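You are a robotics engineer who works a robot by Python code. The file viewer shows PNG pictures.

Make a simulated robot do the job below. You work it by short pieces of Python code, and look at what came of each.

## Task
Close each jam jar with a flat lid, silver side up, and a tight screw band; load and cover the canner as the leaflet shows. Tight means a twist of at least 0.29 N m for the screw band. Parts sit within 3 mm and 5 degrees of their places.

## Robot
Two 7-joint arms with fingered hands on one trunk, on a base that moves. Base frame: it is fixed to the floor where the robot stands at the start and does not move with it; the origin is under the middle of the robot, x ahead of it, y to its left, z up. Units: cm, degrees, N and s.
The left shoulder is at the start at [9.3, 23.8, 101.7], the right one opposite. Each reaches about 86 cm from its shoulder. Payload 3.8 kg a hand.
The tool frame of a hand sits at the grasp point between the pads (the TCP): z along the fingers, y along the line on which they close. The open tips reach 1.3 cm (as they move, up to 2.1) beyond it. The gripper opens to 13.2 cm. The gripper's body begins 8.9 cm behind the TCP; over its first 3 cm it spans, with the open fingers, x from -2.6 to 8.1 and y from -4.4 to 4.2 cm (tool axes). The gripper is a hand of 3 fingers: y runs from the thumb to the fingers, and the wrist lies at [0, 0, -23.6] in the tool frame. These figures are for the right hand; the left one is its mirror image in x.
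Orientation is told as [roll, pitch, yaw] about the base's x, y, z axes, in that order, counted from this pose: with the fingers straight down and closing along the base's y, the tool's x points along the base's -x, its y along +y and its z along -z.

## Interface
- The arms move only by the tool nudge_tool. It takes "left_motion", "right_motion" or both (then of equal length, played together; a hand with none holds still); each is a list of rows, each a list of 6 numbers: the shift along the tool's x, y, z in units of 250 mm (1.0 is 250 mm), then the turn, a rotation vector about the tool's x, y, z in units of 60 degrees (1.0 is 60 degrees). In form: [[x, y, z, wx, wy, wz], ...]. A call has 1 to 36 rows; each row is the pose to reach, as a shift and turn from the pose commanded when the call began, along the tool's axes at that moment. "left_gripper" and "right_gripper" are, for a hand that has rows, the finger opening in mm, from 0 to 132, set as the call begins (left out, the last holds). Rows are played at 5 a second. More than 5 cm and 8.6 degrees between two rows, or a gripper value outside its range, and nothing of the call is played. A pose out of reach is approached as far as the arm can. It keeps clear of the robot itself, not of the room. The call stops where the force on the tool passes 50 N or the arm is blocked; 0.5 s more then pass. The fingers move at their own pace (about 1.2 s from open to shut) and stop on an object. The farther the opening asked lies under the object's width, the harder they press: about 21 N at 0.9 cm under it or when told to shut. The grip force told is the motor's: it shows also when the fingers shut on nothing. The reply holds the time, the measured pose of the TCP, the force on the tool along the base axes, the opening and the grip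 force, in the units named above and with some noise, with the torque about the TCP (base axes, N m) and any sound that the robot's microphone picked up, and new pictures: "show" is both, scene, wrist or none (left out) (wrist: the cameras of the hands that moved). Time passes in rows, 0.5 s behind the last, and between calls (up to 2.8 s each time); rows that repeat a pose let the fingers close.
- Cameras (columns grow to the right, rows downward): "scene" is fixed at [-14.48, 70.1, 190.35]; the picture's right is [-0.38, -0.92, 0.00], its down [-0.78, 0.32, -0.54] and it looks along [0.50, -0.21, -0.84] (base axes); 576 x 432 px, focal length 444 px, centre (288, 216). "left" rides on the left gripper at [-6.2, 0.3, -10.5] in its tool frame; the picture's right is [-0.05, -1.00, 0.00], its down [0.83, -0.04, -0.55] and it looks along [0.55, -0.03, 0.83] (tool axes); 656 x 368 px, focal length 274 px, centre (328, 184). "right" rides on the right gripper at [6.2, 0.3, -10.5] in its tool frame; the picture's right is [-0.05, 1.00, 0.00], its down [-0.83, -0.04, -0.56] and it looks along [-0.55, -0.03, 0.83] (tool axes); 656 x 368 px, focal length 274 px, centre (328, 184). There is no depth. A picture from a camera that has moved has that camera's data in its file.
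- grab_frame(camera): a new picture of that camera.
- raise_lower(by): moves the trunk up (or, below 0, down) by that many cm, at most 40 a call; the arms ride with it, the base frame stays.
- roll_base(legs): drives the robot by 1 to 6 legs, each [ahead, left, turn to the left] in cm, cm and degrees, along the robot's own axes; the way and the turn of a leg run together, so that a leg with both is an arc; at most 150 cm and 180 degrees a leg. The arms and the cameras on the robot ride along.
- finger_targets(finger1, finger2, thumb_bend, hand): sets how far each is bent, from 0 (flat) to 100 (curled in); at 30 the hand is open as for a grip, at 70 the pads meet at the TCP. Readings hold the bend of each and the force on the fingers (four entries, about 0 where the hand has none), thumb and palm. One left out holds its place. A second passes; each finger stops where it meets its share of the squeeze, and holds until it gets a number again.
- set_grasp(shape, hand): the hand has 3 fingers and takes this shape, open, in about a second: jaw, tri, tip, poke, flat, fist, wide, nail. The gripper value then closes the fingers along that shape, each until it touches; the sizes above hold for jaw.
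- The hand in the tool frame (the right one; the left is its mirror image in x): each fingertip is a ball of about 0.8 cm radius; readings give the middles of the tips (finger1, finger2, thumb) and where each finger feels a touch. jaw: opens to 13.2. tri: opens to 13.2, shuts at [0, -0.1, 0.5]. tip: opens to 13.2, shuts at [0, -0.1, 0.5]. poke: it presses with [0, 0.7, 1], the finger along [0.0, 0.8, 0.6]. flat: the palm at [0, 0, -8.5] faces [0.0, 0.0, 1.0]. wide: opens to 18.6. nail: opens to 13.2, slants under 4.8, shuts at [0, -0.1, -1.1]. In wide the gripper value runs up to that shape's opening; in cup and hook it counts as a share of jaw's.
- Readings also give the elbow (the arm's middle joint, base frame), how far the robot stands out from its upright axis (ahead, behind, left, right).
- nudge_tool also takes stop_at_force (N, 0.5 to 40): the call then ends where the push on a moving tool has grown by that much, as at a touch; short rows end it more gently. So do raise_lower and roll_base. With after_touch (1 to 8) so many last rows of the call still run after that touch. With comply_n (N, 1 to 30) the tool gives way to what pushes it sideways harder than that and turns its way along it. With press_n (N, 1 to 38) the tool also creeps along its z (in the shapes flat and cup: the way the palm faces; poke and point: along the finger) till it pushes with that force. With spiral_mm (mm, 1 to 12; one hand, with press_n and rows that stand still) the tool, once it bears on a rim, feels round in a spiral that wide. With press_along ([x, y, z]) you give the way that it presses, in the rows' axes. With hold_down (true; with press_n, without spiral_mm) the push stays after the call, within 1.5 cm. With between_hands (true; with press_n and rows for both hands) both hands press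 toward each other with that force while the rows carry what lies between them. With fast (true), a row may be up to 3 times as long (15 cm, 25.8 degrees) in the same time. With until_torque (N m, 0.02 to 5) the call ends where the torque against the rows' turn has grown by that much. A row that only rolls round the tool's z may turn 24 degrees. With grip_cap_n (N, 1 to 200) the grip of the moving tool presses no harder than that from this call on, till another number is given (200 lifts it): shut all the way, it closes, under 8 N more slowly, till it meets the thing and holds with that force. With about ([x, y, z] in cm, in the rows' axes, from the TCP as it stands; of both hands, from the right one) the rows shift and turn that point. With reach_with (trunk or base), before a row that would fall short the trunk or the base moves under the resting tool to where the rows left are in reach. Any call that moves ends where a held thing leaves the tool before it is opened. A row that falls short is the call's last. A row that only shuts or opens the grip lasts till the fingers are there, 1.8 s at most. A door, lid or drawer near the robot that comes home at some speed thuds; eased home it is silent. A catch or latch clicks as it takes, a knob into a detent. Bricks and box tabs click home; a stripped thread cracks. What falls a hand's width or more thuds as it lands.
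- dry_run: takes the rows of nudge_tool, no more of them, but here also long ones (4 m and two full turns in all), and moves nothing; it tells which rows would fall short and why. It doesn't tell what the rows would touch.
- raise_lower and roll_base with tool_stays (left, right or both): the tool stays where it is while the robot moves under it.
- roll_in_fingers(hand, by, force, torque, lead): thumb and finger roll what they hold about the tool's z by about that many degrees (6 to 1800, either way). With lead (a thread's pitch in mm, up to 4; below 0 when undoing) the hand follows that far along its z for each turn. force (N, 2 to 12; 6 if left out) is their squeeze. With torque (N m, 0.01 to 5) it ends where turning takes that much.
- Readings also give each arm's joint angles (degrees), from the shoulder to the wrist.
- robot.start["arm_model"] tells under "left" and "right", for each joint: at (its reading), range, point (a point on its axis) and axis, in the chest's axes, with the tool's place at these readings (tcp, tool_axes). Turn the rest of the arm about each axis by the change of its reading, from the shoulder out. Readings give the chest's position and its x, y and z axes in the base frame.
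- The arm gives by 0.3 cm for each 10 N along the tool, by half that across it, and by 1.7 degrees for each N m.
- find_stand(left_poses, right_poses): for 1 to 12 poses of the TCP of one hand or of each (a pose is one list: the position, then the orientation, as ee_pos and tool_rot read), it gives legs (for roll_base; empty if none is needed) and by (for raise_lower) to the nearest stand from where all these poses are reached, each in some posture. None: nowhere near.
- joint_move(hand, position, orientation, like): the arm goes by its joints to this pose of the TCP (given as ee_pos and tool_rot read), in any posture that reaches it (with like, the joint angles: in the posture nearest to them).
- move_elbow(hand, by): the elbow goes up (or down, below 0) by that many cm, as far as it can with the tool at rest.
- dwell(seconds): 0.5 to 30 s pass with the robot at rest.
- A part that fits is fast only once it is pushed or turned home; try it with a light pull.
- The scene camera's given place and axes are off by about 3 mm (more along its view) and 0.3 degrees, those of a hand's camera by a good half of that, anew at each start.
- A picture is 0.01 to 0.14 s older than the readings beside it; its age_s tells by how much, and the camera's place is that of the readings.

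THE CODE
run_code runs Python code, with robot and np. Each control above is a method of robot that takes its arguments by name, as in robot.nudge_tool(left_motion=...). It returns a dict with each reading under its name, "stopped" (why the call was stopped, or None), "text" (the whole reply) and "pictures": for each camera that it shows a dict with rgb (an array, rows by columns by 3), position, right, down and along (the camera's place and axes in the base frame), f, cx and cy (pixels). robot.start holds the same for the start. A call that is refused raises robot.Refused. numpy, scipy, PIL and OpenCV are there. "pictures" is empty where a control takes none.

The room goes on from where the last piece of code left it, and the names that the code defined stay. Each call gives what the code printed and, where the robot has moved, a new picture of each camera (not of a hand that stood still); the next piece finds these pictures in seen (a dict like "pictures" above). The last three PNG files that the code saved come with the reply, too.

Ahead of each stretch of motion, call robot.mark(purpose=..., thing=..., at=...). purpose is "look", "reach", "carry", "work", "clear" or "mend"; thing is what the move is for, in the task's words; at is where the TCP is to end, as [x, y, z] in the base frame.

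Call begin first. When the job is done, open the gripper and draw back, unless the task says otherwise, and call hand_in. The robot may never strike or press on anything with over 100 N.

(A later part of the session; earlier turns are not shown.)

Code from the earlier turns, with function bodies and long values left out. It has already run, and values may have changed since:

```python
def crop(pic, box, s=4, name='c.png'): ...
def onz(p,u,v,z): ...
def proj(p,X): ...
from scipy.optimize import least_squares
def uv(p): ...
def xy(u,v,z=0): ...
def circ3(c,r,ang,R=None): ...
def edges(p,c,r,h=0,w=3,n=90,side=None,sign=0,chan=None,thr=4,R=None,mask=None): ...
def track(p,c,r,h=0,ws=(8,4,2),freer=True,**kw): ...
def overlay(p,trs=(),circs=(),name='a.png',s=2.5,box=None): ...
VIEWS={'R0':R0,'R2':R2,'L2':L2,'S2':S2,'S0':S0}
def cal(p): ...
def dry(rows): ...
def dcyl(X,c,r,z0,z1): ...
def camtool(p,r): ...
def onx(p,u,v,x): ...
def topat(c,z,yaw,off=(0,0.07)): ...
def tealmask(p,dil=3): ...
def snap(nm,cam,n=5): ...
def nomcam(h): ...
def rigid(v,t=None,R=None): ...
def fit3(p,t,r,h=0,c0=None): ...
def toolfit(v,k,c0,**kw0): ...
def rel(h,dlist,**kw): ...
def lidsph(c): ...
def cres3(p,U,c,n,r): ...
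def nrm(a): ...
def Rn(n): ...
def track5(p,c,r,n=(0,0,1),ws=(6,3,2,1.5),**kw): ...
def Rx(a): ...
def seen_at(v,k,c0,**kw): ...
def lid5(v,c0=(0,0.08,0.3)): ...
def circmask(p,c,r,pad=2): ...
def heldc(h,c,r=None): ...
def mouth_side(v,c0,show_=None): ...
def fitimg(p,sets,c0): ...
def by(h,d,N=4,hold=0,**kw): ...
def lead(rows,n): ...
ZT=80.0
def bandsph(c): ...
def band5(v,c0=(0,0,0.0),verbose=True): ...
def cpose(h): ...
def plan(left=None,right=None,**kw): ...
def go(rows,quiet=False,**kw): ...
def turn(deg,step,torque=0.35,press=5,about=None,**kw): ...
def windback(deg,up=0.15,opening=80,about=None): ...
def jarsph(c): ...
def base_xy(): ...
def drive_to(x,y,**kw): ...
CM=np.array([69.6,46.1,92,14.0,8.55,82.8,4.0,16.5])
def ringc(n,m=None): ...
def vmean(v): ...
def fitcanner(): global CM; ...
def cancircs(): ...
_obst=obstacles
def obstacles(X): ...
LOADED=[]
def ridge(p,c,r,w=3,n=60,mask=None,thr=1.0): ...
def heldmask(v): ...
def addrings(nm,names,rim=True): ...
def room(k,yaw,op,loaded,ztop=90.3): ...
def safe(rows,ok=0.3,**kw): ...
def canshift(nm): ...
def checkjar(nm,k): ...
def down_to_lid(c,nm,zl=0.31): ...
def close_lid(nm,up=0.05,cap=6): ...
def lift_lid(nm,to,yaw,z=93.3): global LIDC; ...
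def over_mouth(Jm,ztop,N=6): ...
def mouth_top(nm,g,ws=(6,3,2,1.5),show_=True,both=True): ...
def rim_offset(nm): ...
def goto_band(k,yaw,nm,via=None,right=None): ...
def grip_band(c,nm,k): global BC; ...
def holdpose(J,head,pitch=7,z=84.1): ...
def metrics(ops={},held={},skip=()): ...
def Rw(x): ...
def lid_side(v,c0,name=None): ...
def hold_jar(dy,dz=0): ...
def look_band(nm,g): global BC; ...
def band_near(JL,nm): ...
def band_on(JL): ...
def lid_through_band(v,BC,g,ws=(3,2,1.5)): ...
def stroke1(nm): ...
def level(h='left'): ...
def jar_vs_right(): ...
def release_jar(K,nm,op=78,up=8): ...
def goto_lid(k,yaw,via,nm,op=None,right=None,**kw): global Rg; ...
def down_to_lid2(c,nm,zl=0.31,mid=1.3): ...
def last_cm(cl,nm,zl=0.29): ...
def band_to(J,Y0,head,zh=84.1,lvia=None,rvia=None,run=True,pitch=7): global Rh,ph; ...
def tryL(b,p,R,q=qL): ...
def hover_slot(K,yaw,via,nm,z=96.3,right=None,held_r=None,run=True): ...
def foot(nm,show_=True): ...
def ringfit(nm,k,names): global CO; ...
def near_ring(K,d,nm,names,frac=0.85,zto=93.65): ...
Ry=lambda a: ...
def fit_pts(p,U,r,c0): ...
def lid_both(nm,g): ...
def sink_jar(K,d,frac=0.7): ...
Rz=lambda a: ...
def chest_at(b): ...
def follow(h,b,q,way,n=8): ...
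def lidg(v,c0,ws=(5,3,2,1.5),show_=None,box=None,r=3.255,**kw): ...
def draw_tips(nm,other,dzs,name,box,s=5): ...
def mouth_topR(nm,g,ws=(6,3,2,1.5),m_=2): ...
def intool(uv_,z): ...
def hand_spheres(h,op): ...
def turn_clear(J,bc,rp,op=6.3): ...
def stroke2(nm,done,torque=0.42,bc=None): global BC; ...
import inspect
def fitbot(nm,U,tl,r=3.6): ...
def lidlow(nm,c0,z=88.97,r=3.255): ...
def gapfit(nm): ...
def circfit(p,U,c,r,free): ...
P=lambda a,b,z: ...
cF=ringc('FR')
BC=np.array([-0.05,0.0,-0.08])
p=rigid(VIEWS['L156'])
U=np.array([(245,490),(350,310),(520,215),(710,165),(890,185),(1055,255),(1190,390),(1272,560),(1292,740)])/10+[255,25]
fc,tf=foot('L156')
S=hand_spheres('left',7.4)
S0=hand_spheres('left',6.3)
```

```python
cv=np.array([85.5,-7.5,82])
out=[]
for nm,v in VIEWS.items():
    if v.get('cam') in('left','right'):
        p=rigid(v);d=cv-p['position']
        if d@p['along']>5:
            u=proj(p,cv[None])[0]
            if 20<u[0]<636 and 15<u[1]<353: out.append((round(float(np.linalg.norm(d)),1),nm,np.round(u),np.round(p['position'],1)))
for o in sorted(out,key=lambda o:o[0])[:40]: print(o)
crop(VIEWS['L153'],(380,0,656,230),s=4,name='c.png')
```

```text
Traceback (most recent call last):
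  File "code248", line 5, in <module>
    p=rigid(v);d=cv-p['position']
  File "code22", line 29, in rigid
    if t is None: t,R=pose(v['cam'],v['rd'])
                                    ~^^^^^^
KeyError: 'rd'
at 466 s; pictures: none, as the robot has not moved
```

```python
out=[]
for nm,v in VIEWS.items():
    if v.get('cam') in('left','right') and 'rd' in v:
        p=rigid(v);d=cv-p['position']
        if d@p['along']>5:
            u=proj(p,cv[None])[0]
            if 20<u[0]<636 and 15<u[1]<353: out.append((round(float(np.linalg.norm(d)),1),nm,np.round(u),np.round(p['position'],1)))
for o in sorted(out,key=lambda o:o[0])[:45]: print(o)
crop(VIEWS['L153'],(380,0,656,230),s=4,name='c.png')
```

```text
(32.9, 'L48', array([518., 262.]), array([ 59.4, -16.6,  99.7]))
(33.3, 'L46', array([502., 263.]), array([ 59.5, -17. , 100.4]))
(33.7, 'L45', array([497., 257.]), array([ 59.5, -16.9, 101.2]))
(33.7, 'R46', array([432.,  60.]), array([ 60.7, -28.2,  91.6]))
(33.8, 'R43', array([437.,  59.]), array([ 60.3, -28. ,  91.6]))
(33.8, 'R49', array([429.,  59.]), array([ 60.5, -28.2,  91.6]))
(34.2, 'L47', array([387., 309.]), array([ 59.2, -20.3,  99.8]))
(34.8, 'L43', array([490., 246.]), array([ 59.4, -17.2, 102.8]))
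(34.8, 'L44', array([491., 246.]), array([ 59.4, -17.2, 102.8]))
(41.2, 'L90', array([636., 282.]), array([ 49.6,   1.4, 100.1]))
(41.5, 'L89', array([628., 273.]), array([ 49.6,   1.2, 100.9]))
(42.8, 'L88', array([602., 251.]), array([ 49.5,   2.1, 103.1]))
(43.5, 'L24', array([239., 351.]), array([45.9, -5.3, 99.8]))
(43.8, 'L22', array([405., 348.]), array([ 46.3,  -1.1, 100.5]))
(43.9, 'L96', array([229., 346.]), array([ 45.5,  -5.9, 100. ]))
(44.1, 'L21', array([405., 343.]), array([ 46.3,  -1.2, 101.1]))
(44.2, 'L37', array([616., 246.]), array([ 57.2,  18.6, 103.7]))
(44.3, 'L95', array([378., 353.]), array([ 45.6,  -2.1, 100.5]))
(44.7, 'L94', array([378., 346.]), array([ 45.6,  -2.2, 101.4]))
(45.0, 'L93', array([375., 335.]), array([ 45.9,  -2.1, 102.6]))
(45.1, 'L20', array([403., 326.]), array([ 46. ,  -1.5, 103. ]))
(45.5, 'L59', array([496., 302.]), array([ 53.8,  16.8, 103.9]))
(47.0, 'R75', array([243.,  40.]), array([ 74.7, -52.3,  91.4]))
(47.1, 'R76', array([243.,  41.]), array([ 74.6, -52.4,  91.5]))
(49.8, 'L72', array([568., 341.]), array([ 56.6, -44. ,  99.8]))
(52.2, 'R66', array([431.,  20.]), array([ 61.7, -53. ,  91.7]))
(52.2, 'R69', array([429.,  22.]), array([ 61.8, -53. ,  91.6]))
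(53.6, 'R39', array([450.,  80.]), array([ 57.9, -48.8, 102.3]))
(53.6, 'R40', array([451.,  80.]), array([ 57.9, -48.8, 102.3]))
(53.6, 'R41', array([450.,  80.]), array([ 57.9, -48.8, 102.3]))
(57.6, 'L102', array([493., 349.]), array([ 45.7,  27.7, 104.1]))
(59.1, 'L99', array([369., 350.]), array([ 70.8,  44.1, 106.9]))
(59.5, 'L50', array([448., 280.]), array([ 57.5,  33.2, 115.1]))
(60.5, 'L101', array([371., 341.]), array([ 69.9,  44.5, 108.8]))
(61.5, 'R77', array([388.,  39.]), array([ 64.7, -63.6,  96.2]))
(61.6, 'L155', array([626., 291.]), array([ 65.9,  45.4, 106.8]))
(62.4, 'L53', array([ 31., 272.]), array([ 71.1,  47. , 108.8]))
(64.9, 'L158', array([587., 250.]), array([ 65.7,  45.1, 114.4]))
(65.4, 'L108', array([398., 260.]), array([38.3, 34.2, 99.5]))
(65.4, 'L109', array([398., 260.]), array([38.3, 34.2, 99.6]))
(65.6, 'L110', array([398., 260.]), array([38.1, 34.3, 99.6]))
(65.6, 'L111', array([398., 260.]), array([38.1, 34.3, 99.6]))
(65.7, 'L154', array([583., 250.]), array([ 65.9,  45.8, 115.1]))
(69.4, 'L31', array([612., 331.]), array([ 78.1,  57. , 106.7]))
(69.6, 'L33', array([563., 327.]), array([ 77. ,  56.1, 108.8]))
at 466 s; pictures: c.png
```

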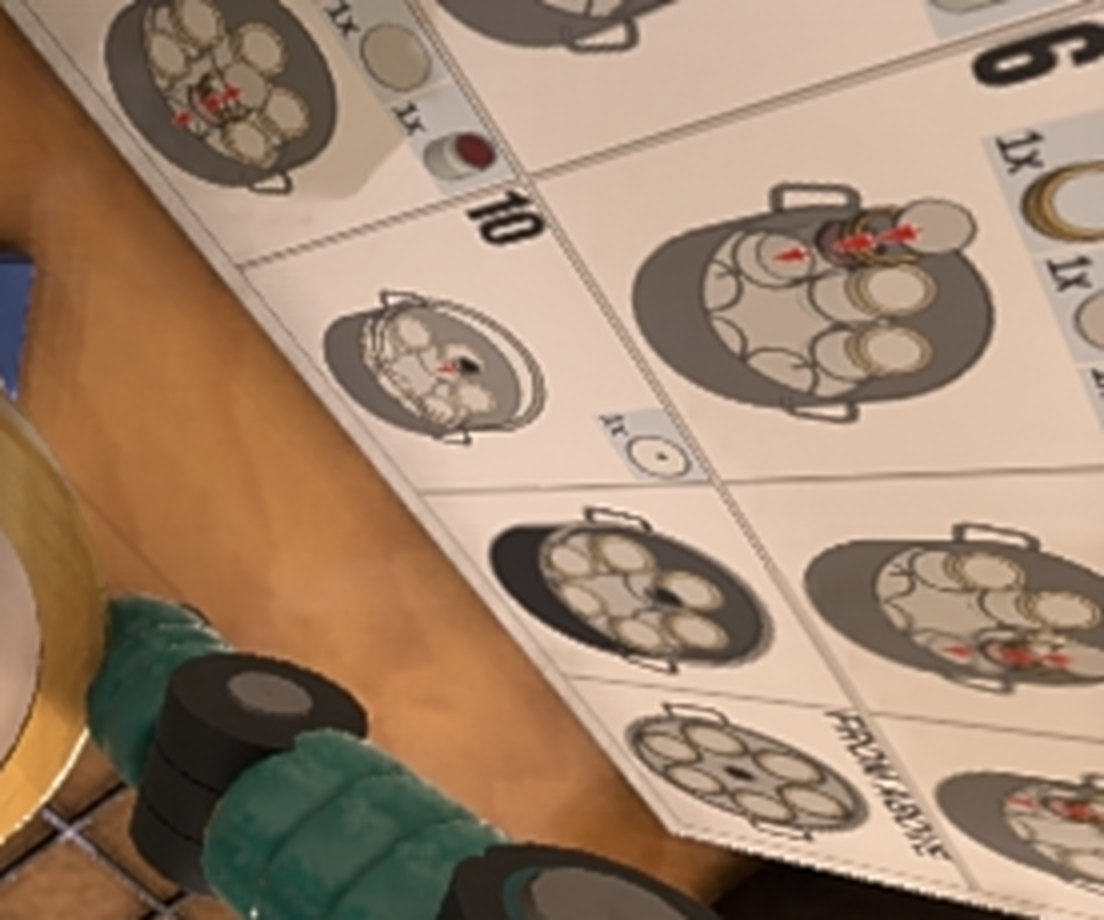

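```python
crop(VIEWS['R46'],(270,0,600,140),s=5,name='a.png')
crop(VIEWS['R75'],(130,0,370,100),s=6.5,name='c.png')
crop(VIEWS['L47'],(240,230,560,368),s=5,name='d.png')
```

```text
at 466 s; pictures: a.png, c.png, d.png
```

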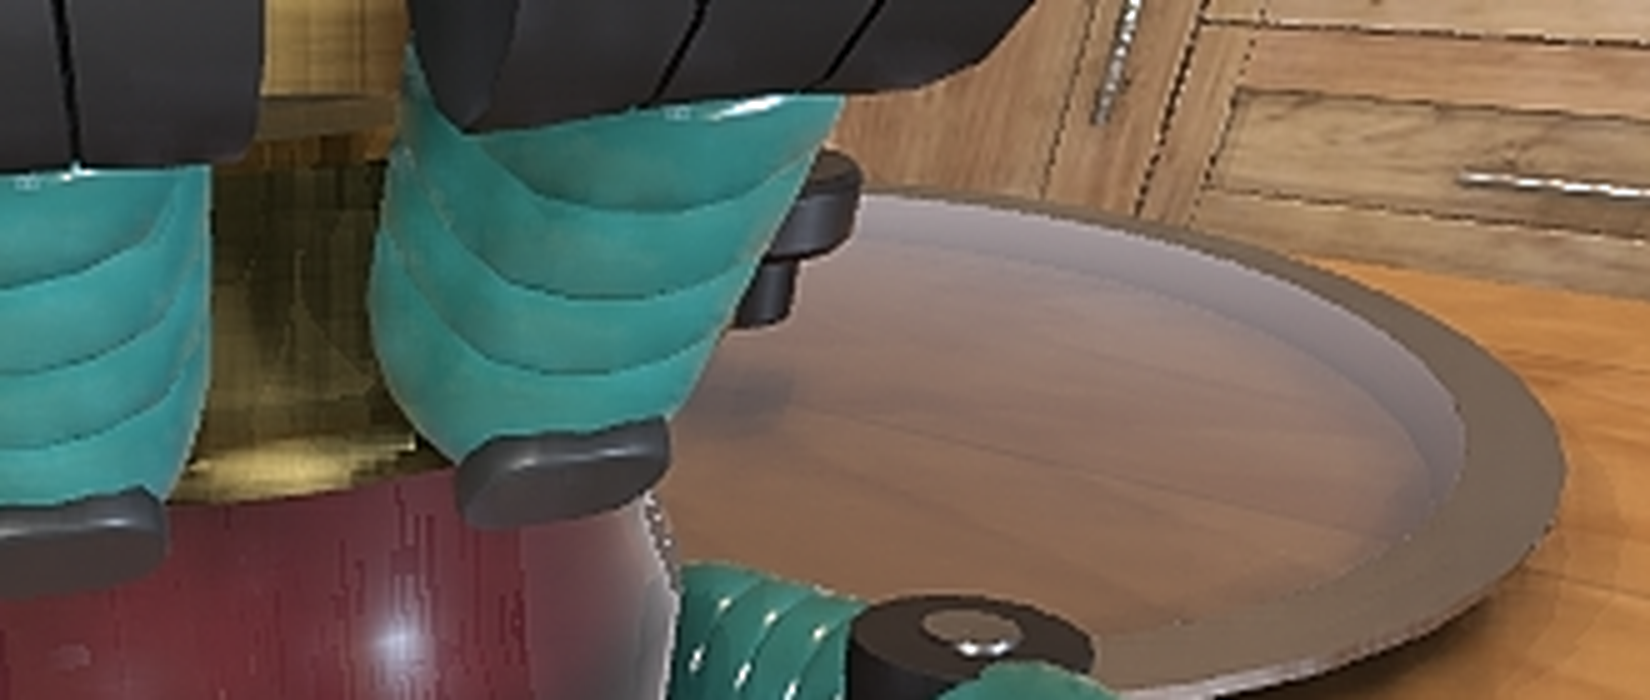

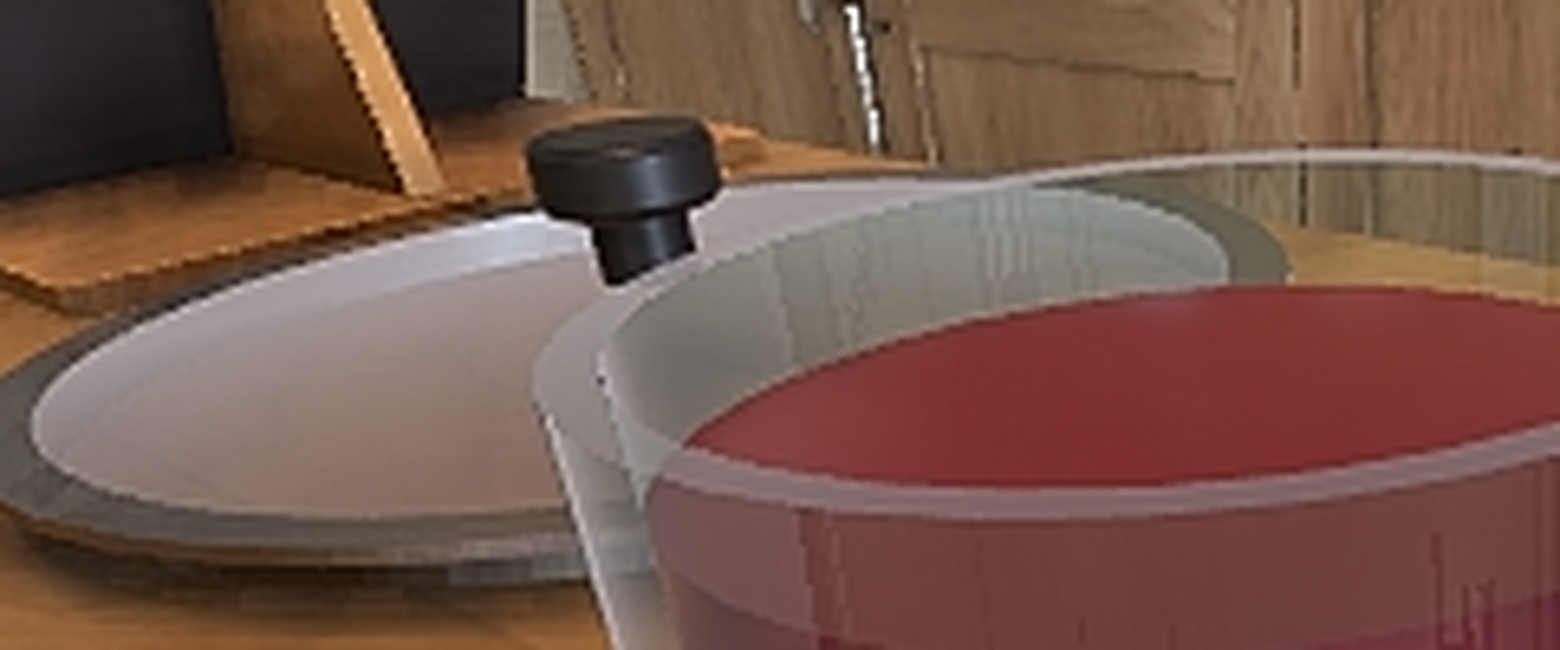

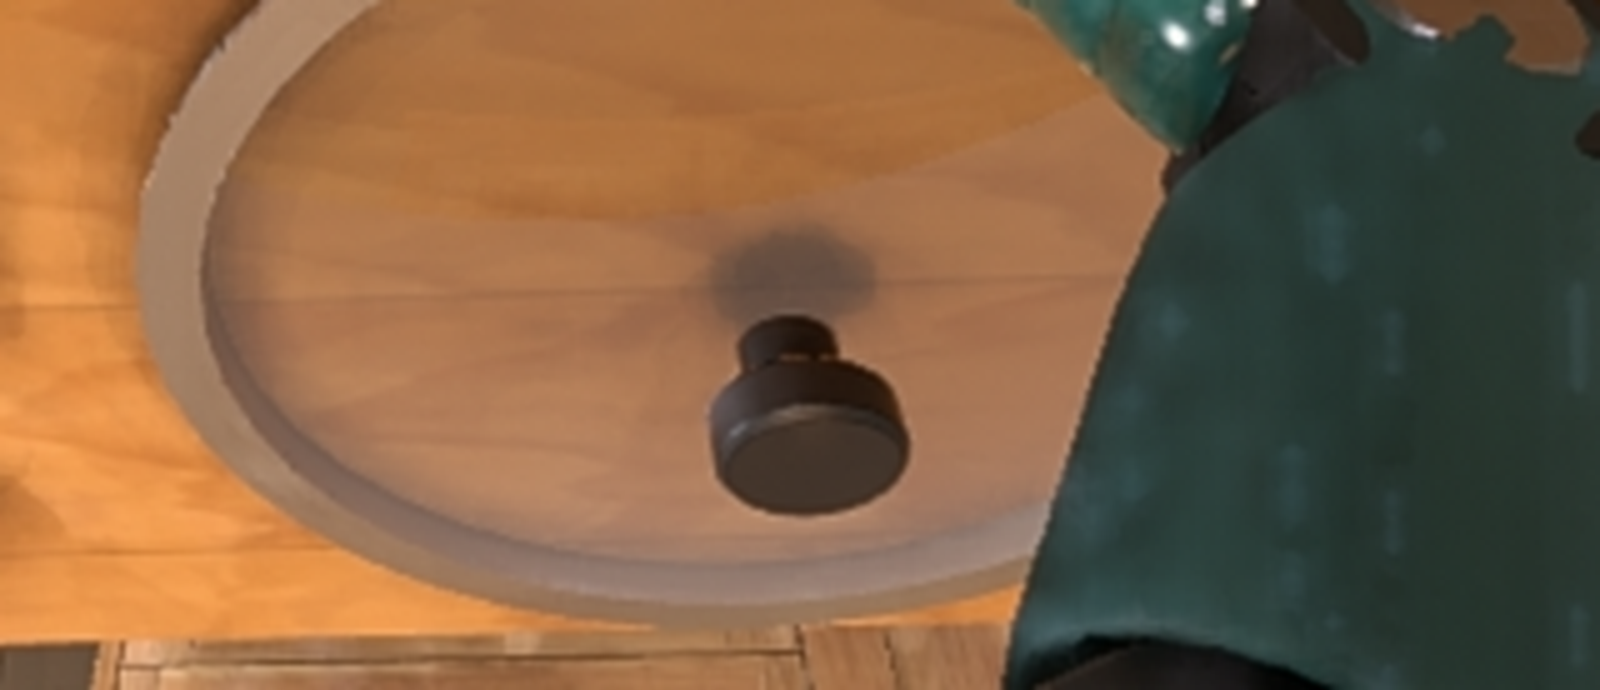

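```python
def cres2(p,U,c,r):
    n=720;C=proj(p,circ3(c,r,np.arange(n)*2*np.pi/n));k=np.linalg.norm(U[:,None]-C[None],axis=2).argmin(1)
    T=C[(k+1)%n]-C[k-1];T/=np.linalg.norm(T,axis=1)[:,None];d=U-C[k];return d[:,0]*T[:,1]-d[:,1]*T[:,0]
pL,pR,pR2=rigid(VIEWS['L47']),rigid(VIEWS['R46']),rigid(VIEWS['R75'])
A=lambda l,s,o:np.array(l,float)/s+o
oL=A([(265,0),(205,70),(160,160),(138,250),(150,340),(200,430),(300,520),(420,580),(560,615),(700,625),(850,620),(1000,592)],5,[240,230])
iL=A([(380,0),(300,62),(235,140),(203,240),(212,330),(270,430),(380,525),(520,580),(700,603),(860,595),(1020,562)],5,[240,230])
oR=A([(900,188),(1050,200),(1200,228),(1350,285),(1480,360),(1555,430),(1565,480),(1530,560),(1430,620),(1300,660),(1200,680)],5,[270,0])
iR=A([(900,197),(1050,215),(1200,252),(1330,310),(1430,375),(1465,430),(1440,510),(1340,580),(1200,618),(1100,632)],5,[270,0])
iR2=A([(480,212),(350,240),(200,295),(80,360),(32,420),(100,478),(250,510),(400,517),(520,510),(800,182),(950,180),(1228,265)],6.5,[130,0])
f=lambda q:np.r_[cres2(pL,oL,q[:3],q[3]),cres2(pL,iL,q[:3],q[4]),cres2(pR,oR,q[:3],q[3]),cres2(pR,iR,q[:3],q[4]),cres2(pR2,iR2,q[:3],q[4])]
s=least_squares(f,[85.5,-7.5,81.5,14.3,12.8],loss='soft_l1');print(s.x,np.std(s.fun));CV=s.x
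def onaxis(p,u,c):
    d=p['along']+p['right']*(u[0]-p['cx'])/p['f']+p['down']*(u[1]-p['cy'])/p['f'];t=((c[:2]-p['position'][:2])@d[:2])/(d[:2]@d[:2]);X=p['position']+t*d;return X,t/p['f']
for p_,u,w in((pL,A((815,462),5,[240,230]),195/5),(pR2,A((620,135),6.5,[130,0]),193/6.5),(pL,A((790,352),5,[240,230]),98/5),(pR2,A((645,240),6.5,[130,0]),103/6.5)):
    X,sc=onaxis(p_,u,CV);print(X,'dia',w*sc)
print(onaxis(pR2,A((625,165),6.5,[130,0]),CV[:2]+[-0.45,-1.95])[0],onaxis(pR2,A((628,218),6.5,[130,0]),CV[:2]+[-0.45,-1.95])[0])
overlay(pR,[],[(CV[:3],CV[3]),(CV[:3],CV[4]),(np.r_[CV[:2],80],13.2)],box=(270,0,600,140),s=5)
```

```text
[83.7  -7.14 81.25 14.12 12.77] 1.3451242286582754
[83.6  -6.96 84.49] dia 3.9136999722232937
[83.75 -7.15 84.61] dia 4.121093472684713
[83.6  -6.95 82.05] dia 2.111877682946066
[83.7  -7.14 82.59] dia 2.2745435447623703
[83.3  -9.1  84.37] [83.09 -9.05 83.42]
at 466 s; pictures: a.png
```

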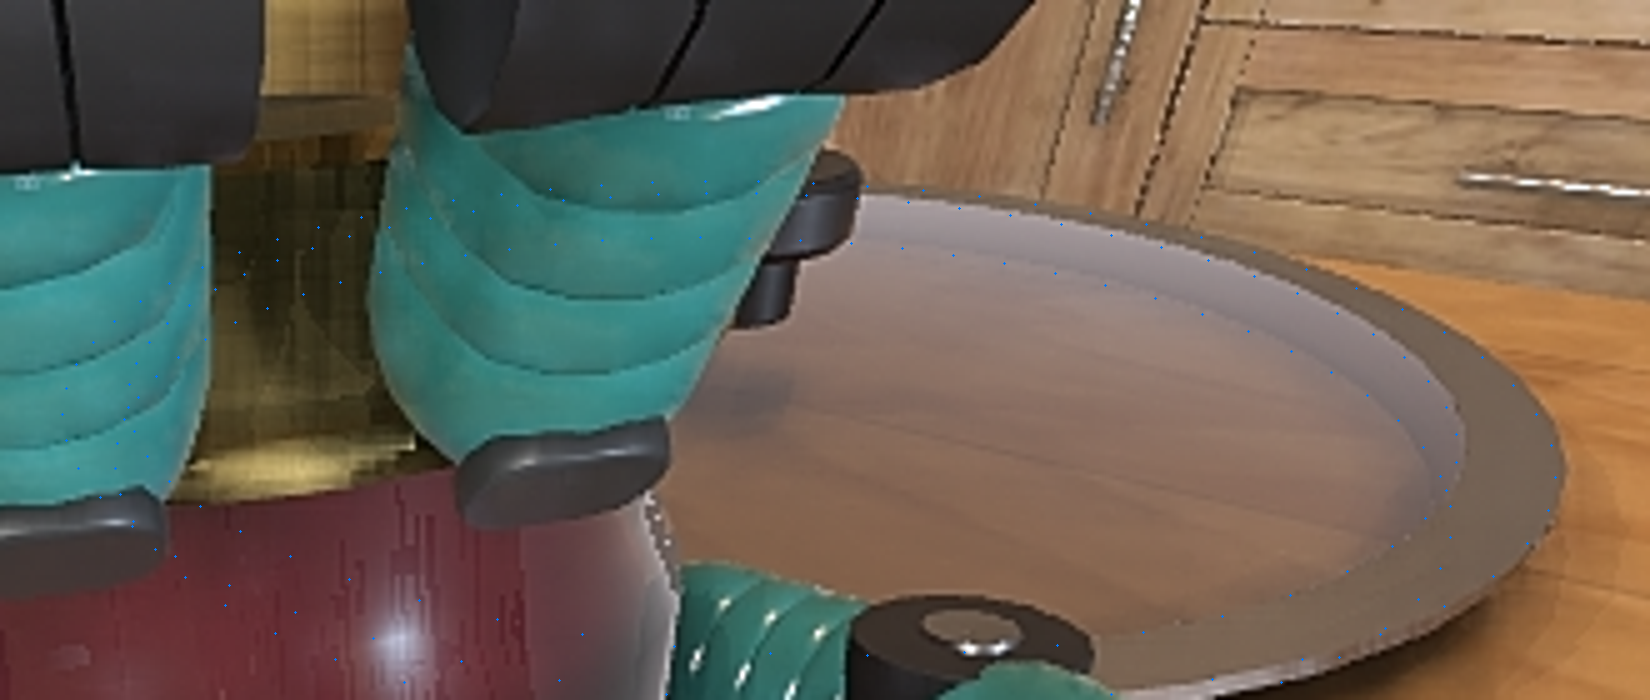

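```python
snap('S159','scene',8)
crop(VIEWS['S159'],(260,40,440,180),s=7,name='a.png')
crop(VIEWS['L158'],(440,20,656,320),s=4,name='c.png')
out=[]
X=np.r_[xy(82,-12),97]
for nm,v in VIEWS.items():
    if v.get('cam') in('left','right') and 'rd' in v:
        p=rigid(v);d=X-p['position']
        if d@p['along']>5:
            u=proj(p,X[None])[0]
            if 60<u[0]<600 and 25<u[1]<345: out.append((round(float(np.linalg.norm(d)),1),nm,np.round(u),np.round(p['position'],1)))
for o in sorted(out,key=lambda o:o[0])[:25]: print(o)
```

```text
Traceback (most recent call last):
  File "code252", line 8, in <module>
    p=rigid(v);d=X-p['position']
                 ~^~~~~~~~~~~~~~
ValueError: operands could not be broadcast together with shapes (4,) (3,)
at 466 s; pictures: a.png, c.png
```

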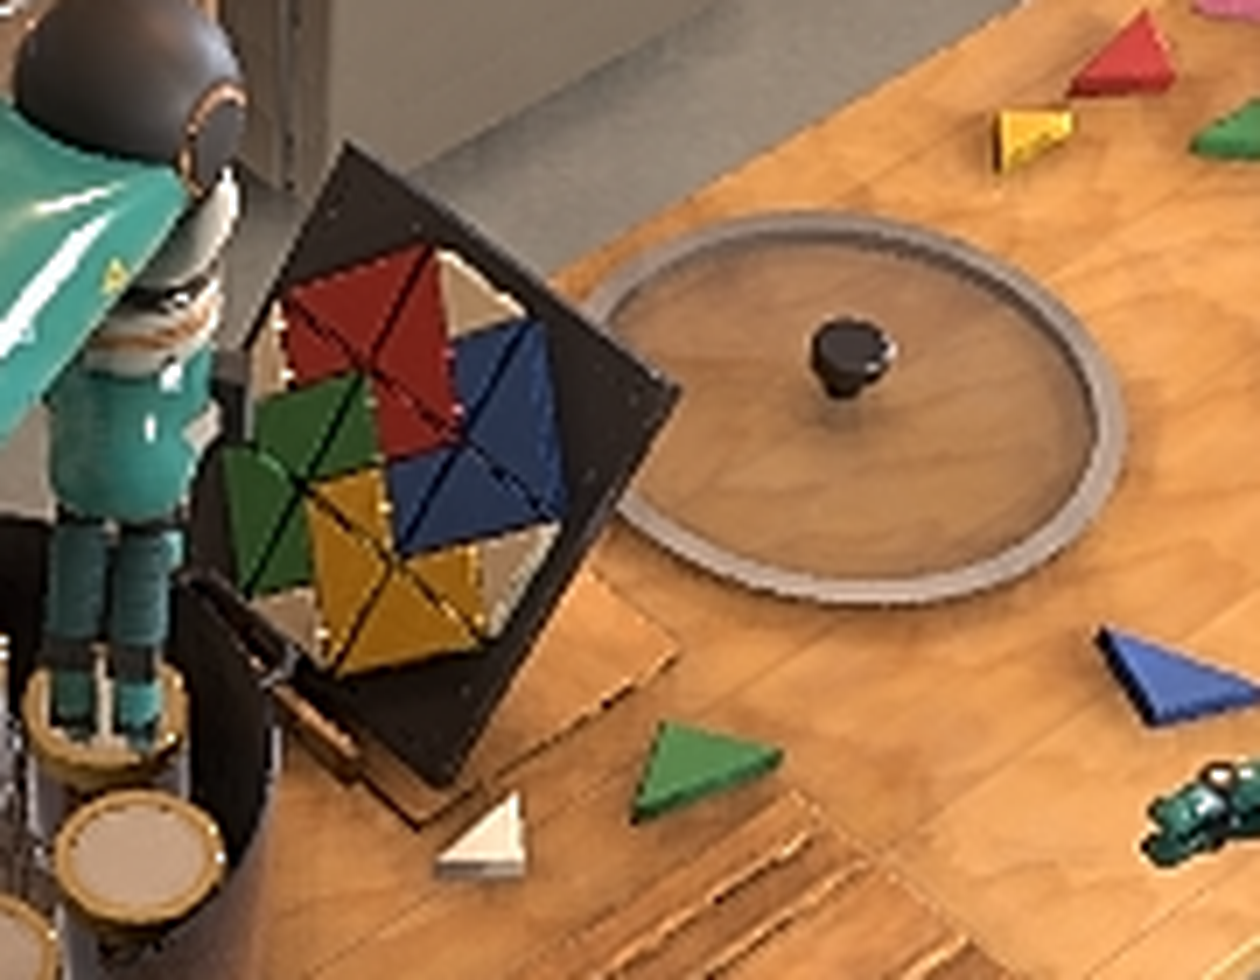

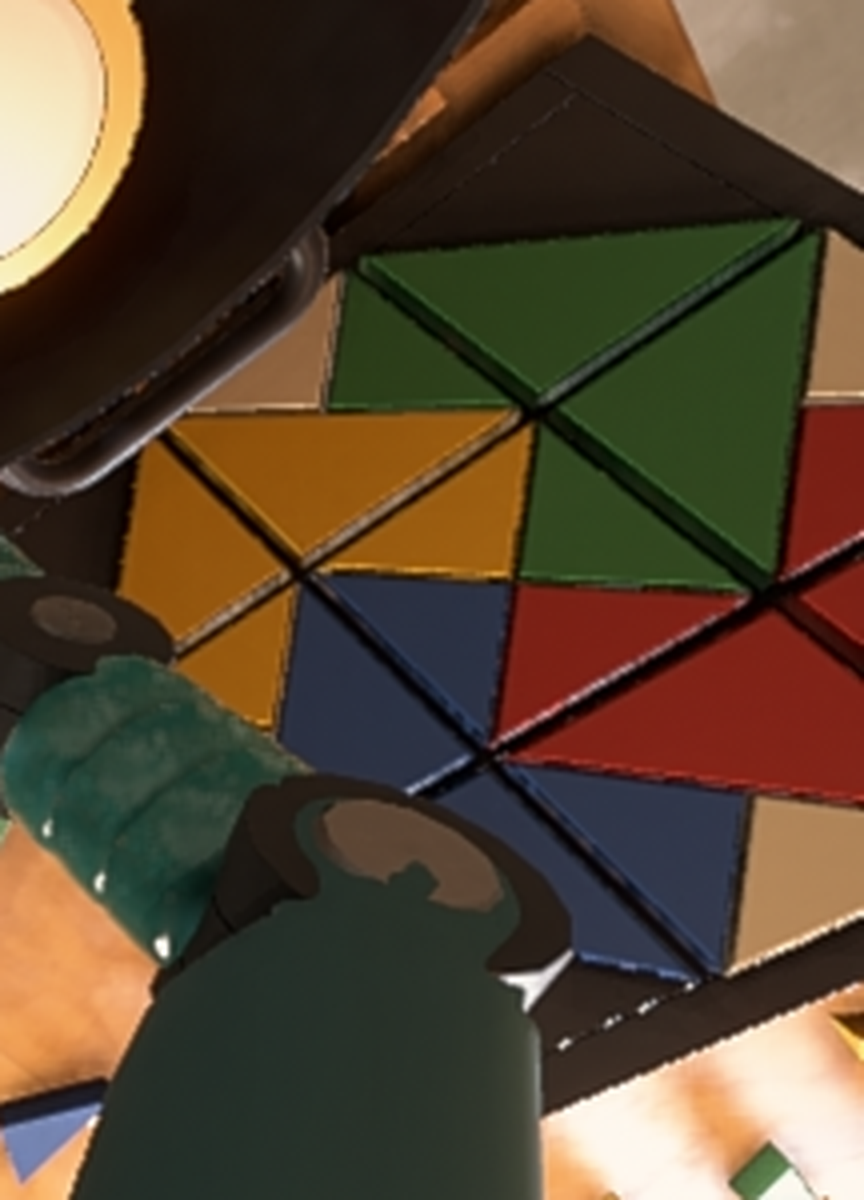

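```python
ps_=cal(VIEWS['S159']);pl_=rigid(VIEWS['L158'])
ray=lambda p,u:p['along']+p['right']*(u[0]-p['cx'])/p['f']+p['down']*(u[1]-p['cy'])/p['f']
n_=np.cross(ray(pl_,A((545,1110),4,[440,20])),ray(pl_,A((864,985),4,[440,20])))
for u in((348,143),(680,388)):
    d=ray(ps_,A(u,7,[260,40]));t=(pl_['position']-ps_['position'])@n_/(d@n_);X=ps_['position']+t*d;print(X,uv(X))
print('cover',uv(CV[:3]),onz(ps_,*A((852,345),7,[260,40]),84.6))
import inspect;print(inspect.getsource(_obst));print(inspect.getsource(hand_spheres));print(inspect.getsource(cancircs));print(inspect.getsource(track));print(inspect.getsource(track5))
```

```text
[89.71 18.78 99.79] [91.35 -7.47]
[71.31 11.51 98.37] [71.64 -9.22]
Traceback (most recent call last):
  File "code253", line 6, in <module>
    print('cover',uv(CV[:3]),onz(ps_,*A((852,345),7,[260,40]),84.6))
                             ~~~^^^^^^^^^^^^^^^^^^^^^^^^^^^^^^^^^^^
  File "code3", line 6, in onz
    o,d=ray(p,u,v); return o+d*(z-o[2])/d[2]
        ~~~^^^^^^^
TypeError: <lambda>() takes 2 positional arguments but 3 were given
at 466 s; pictures: none, as the robot has not moved
```

```python
def ray(p,u,v):
    d=p['along']+p['right']*(u-p['cx'])/p['f']+p['down']*(v-p['cy'])/p['f'];return np.array(p['position'],float),d/np.linalg.norm(d)
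import types,dis
sus={'A','P','CV','BS','b','c','p','cv','ch','f','s','X','ray','S','S0','U','m','q','a','g','im','out','ex','ey','pl','pr','pk','pc','pL','pR','t','n','d','row','cres2','onaxis','circfit','n_','ps','way','tR','RR'}
def names(co):
    o={i.argval for i in dis.get_instructions(co) if i.opname=='LOAD_GLOBAL'}
    for k in co.co_consts:
        if isinstance(k,types.CodeType): o|=names(k)
    return o
for k,v in list(globals().items()):
    if isinstance(v,types.FunctionType) and v.__globals__ is globals():
        x=names(v.__code__)&sus
        if x: print(k,x)
print('cover',uv(CV[:3]),onz(ps_,*(np.array((852,345))/7+[260,40]),84.6))
```

```text
onz {'ray'}
tri {'ray'}
plane {'ray'}
P {'ex', 'ey'}
ony {'ray'}
addobs {'pr'}
onx {'ray'}
lid_through_band {'pr'}
mouth_top {'pr'}
rim_offset {'pr'}
f {'pL', 'cres2', 'pR'}
mouth_topR {'pr'}
intool {'p'}
fitbot {'RR', 'tR'}
lidlow {'RR', 'tR'}
cover [ 78.23 -30.61] [83.6  -6.59 84.6 ]
at 466 s; pictures: none, as the robot has not moved
```

```python
robot.mark(purpose='reach',thing='canner cover',at=[83.7,-7.1,84.4])
r=drive_to(26,-12)
snap('L160','left',8);snap('R160','right',6);snap('S160','scene',6)
overlay(rigid(VIEWS['L160']),[],[(CV[:3],CV[3]),(CV[:3],CV[4]),(np.r_[CV[:2],84.6],2.0)],s=2.5)
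```

```text
t=469.6 stopped=None
 left: p=[80.18, -0.92, 103.84] rot=[-0.2, -0.2, 56.3] F=[0.2, 0.0, 0.0] T=[0.02, 0.01, -0.01] open=7.3 grip=0.0
   q=[108.9, 51.3, -63.5, 83.6, -82.9, 103.2, 24.4] elbow=[62.37, 22.41, 120.43]
 right: p=[56.36, -37.25, 94.88] rot=[-0.6, 80.1, -100.8] F=[0.0, 0.2, -0.6] T=[0.03, -0.02, 0.02] open=10.16 grip=0.0
   q=[32.9, 111.9, -62.1, 124.7, 21.3, 55.4, 123.5] elbow=[35.24, -68.17, 122.7]
 base=[26.21, -13.24, -0.2] chest=[28.21, -13.3, 113.67] pitch=18.7
at 470 s; pictures: scene, right, left, a.png
```

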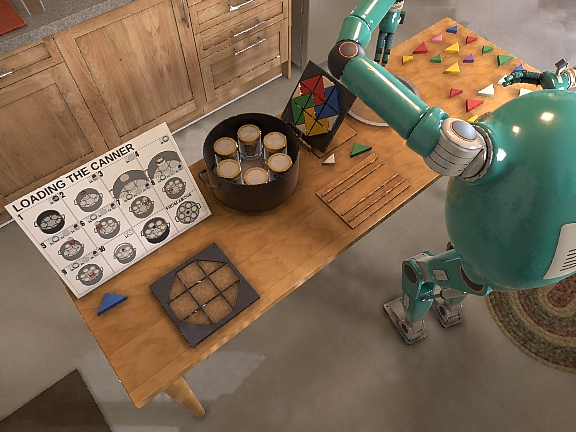

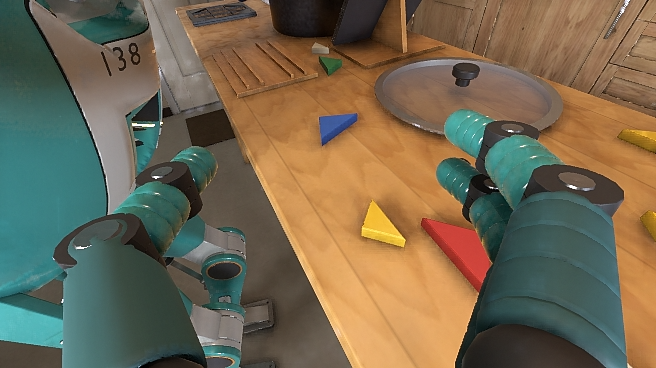

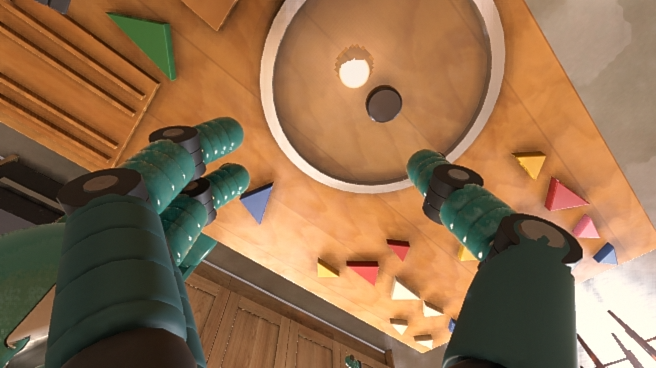

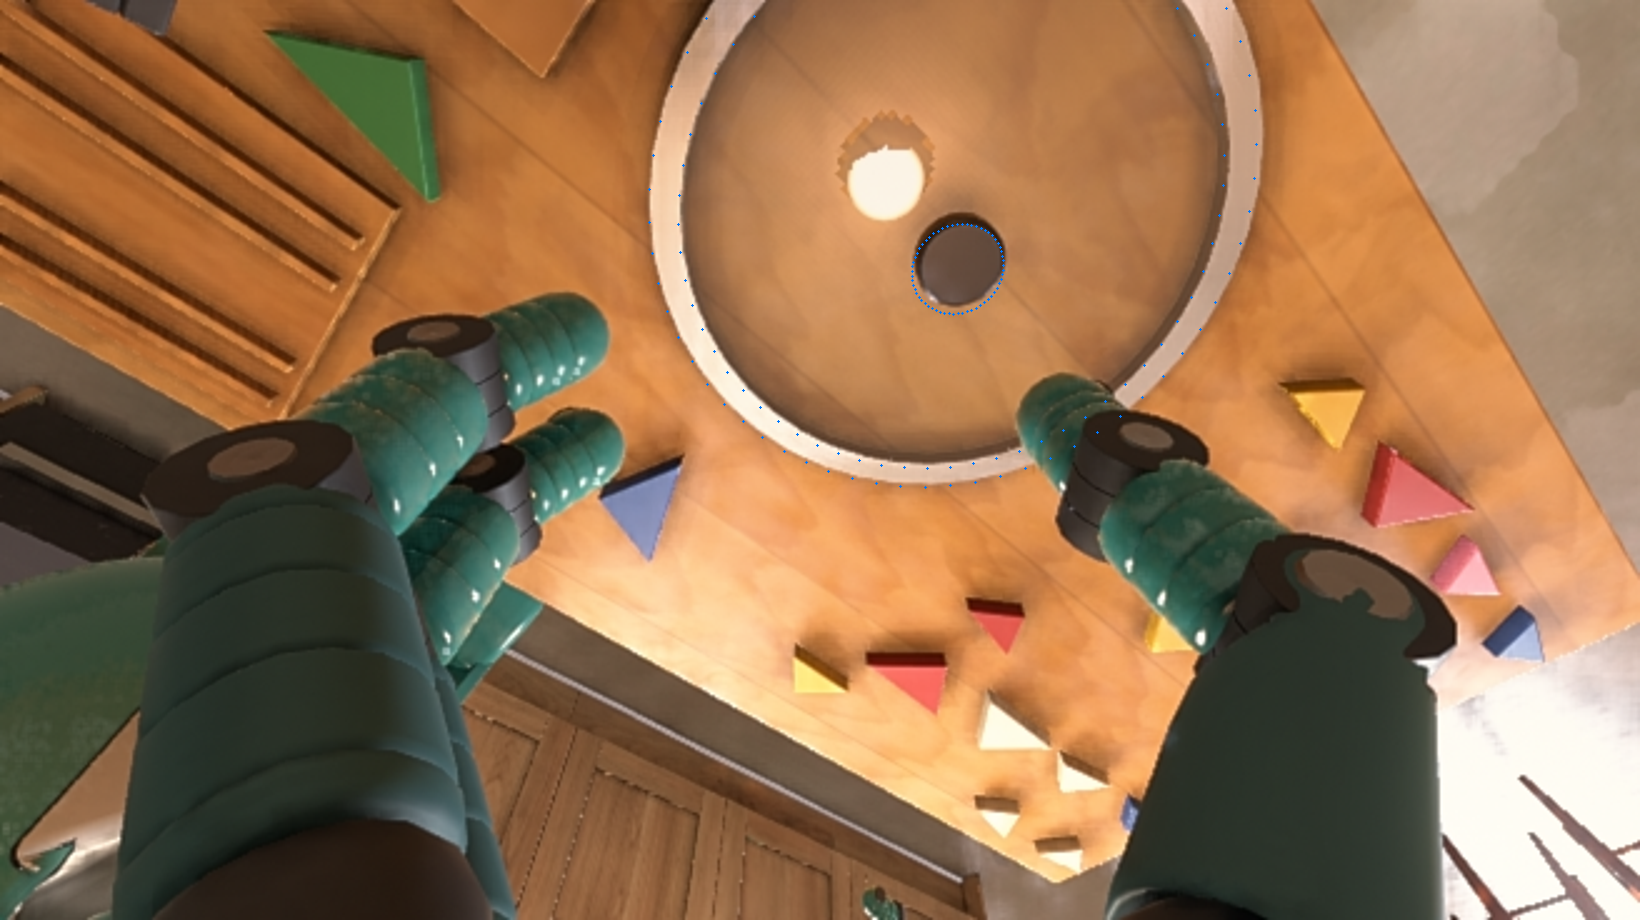

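```python
pL,pR=rigid(VIEWS['L160']),rigid(VIEWS['R160'])
q=np.r_[83.85,-6.9,CV[2:]]
for w in(5,3,2):
    E=[(p_,edges(p_,q[:3],q[k],0,w,n=160,mask=tealmask(p_),thr=4,side=sd)[0],k) for p_,k,sd in((pL,3,None),(pL,4,None),(pR,3,'far'),(pR,4,None))]
    s=least_squares(lambda x:np.concatenate([cres2(p_,U,x[:3],x[k]) for p_,U,k in E]),q,loss='cauchy',f_scale=.5);q=s.x
    print(q,np.median(abs(s.fun)).round(2),[len(e[1]) for e in E])
CV=q
t=track(pL,np.r_[CV[:2],84.6],2.0,h=1.1,ws=(4,2),freer=True);print('knob',t['c'],t['r'],t['rms'])
overlay(pR,[dict(U=e[1]) for e in E[2:]],[(np.r_[CV[:2],84.6],2.0),(np.r_[CV[:2],83.4],2.0),(np.r_[CV[:2],81.8],1.1)],box=(365,40,575,145),s=8,name='a.png')
overlay(pL,[dict(U=e[1]) for e in E[:2]]+[t],[],box=(250,0,520,200),s=5,name='c.png')
crop(VIEWS['S160'],(190,105,315,220),s=9,name='d.png')
```

```text
[83.96 -6.9  81.41 14.1  12.68] 0.22 [108, 115, 93, 126]
[83.96 -6.9  81.41 14.1  12.68] 0.19 [107, 114, 78, 138]
[83.96 -6.89 81.42 14.1  12.68] 0.17 [107, 113, 66, 137]
knob [83.95 -6.93 84.6 ] 1.9159919587591845 0.3119065282066544
at 470 s; pictures: a.png, c.png, d.png
```

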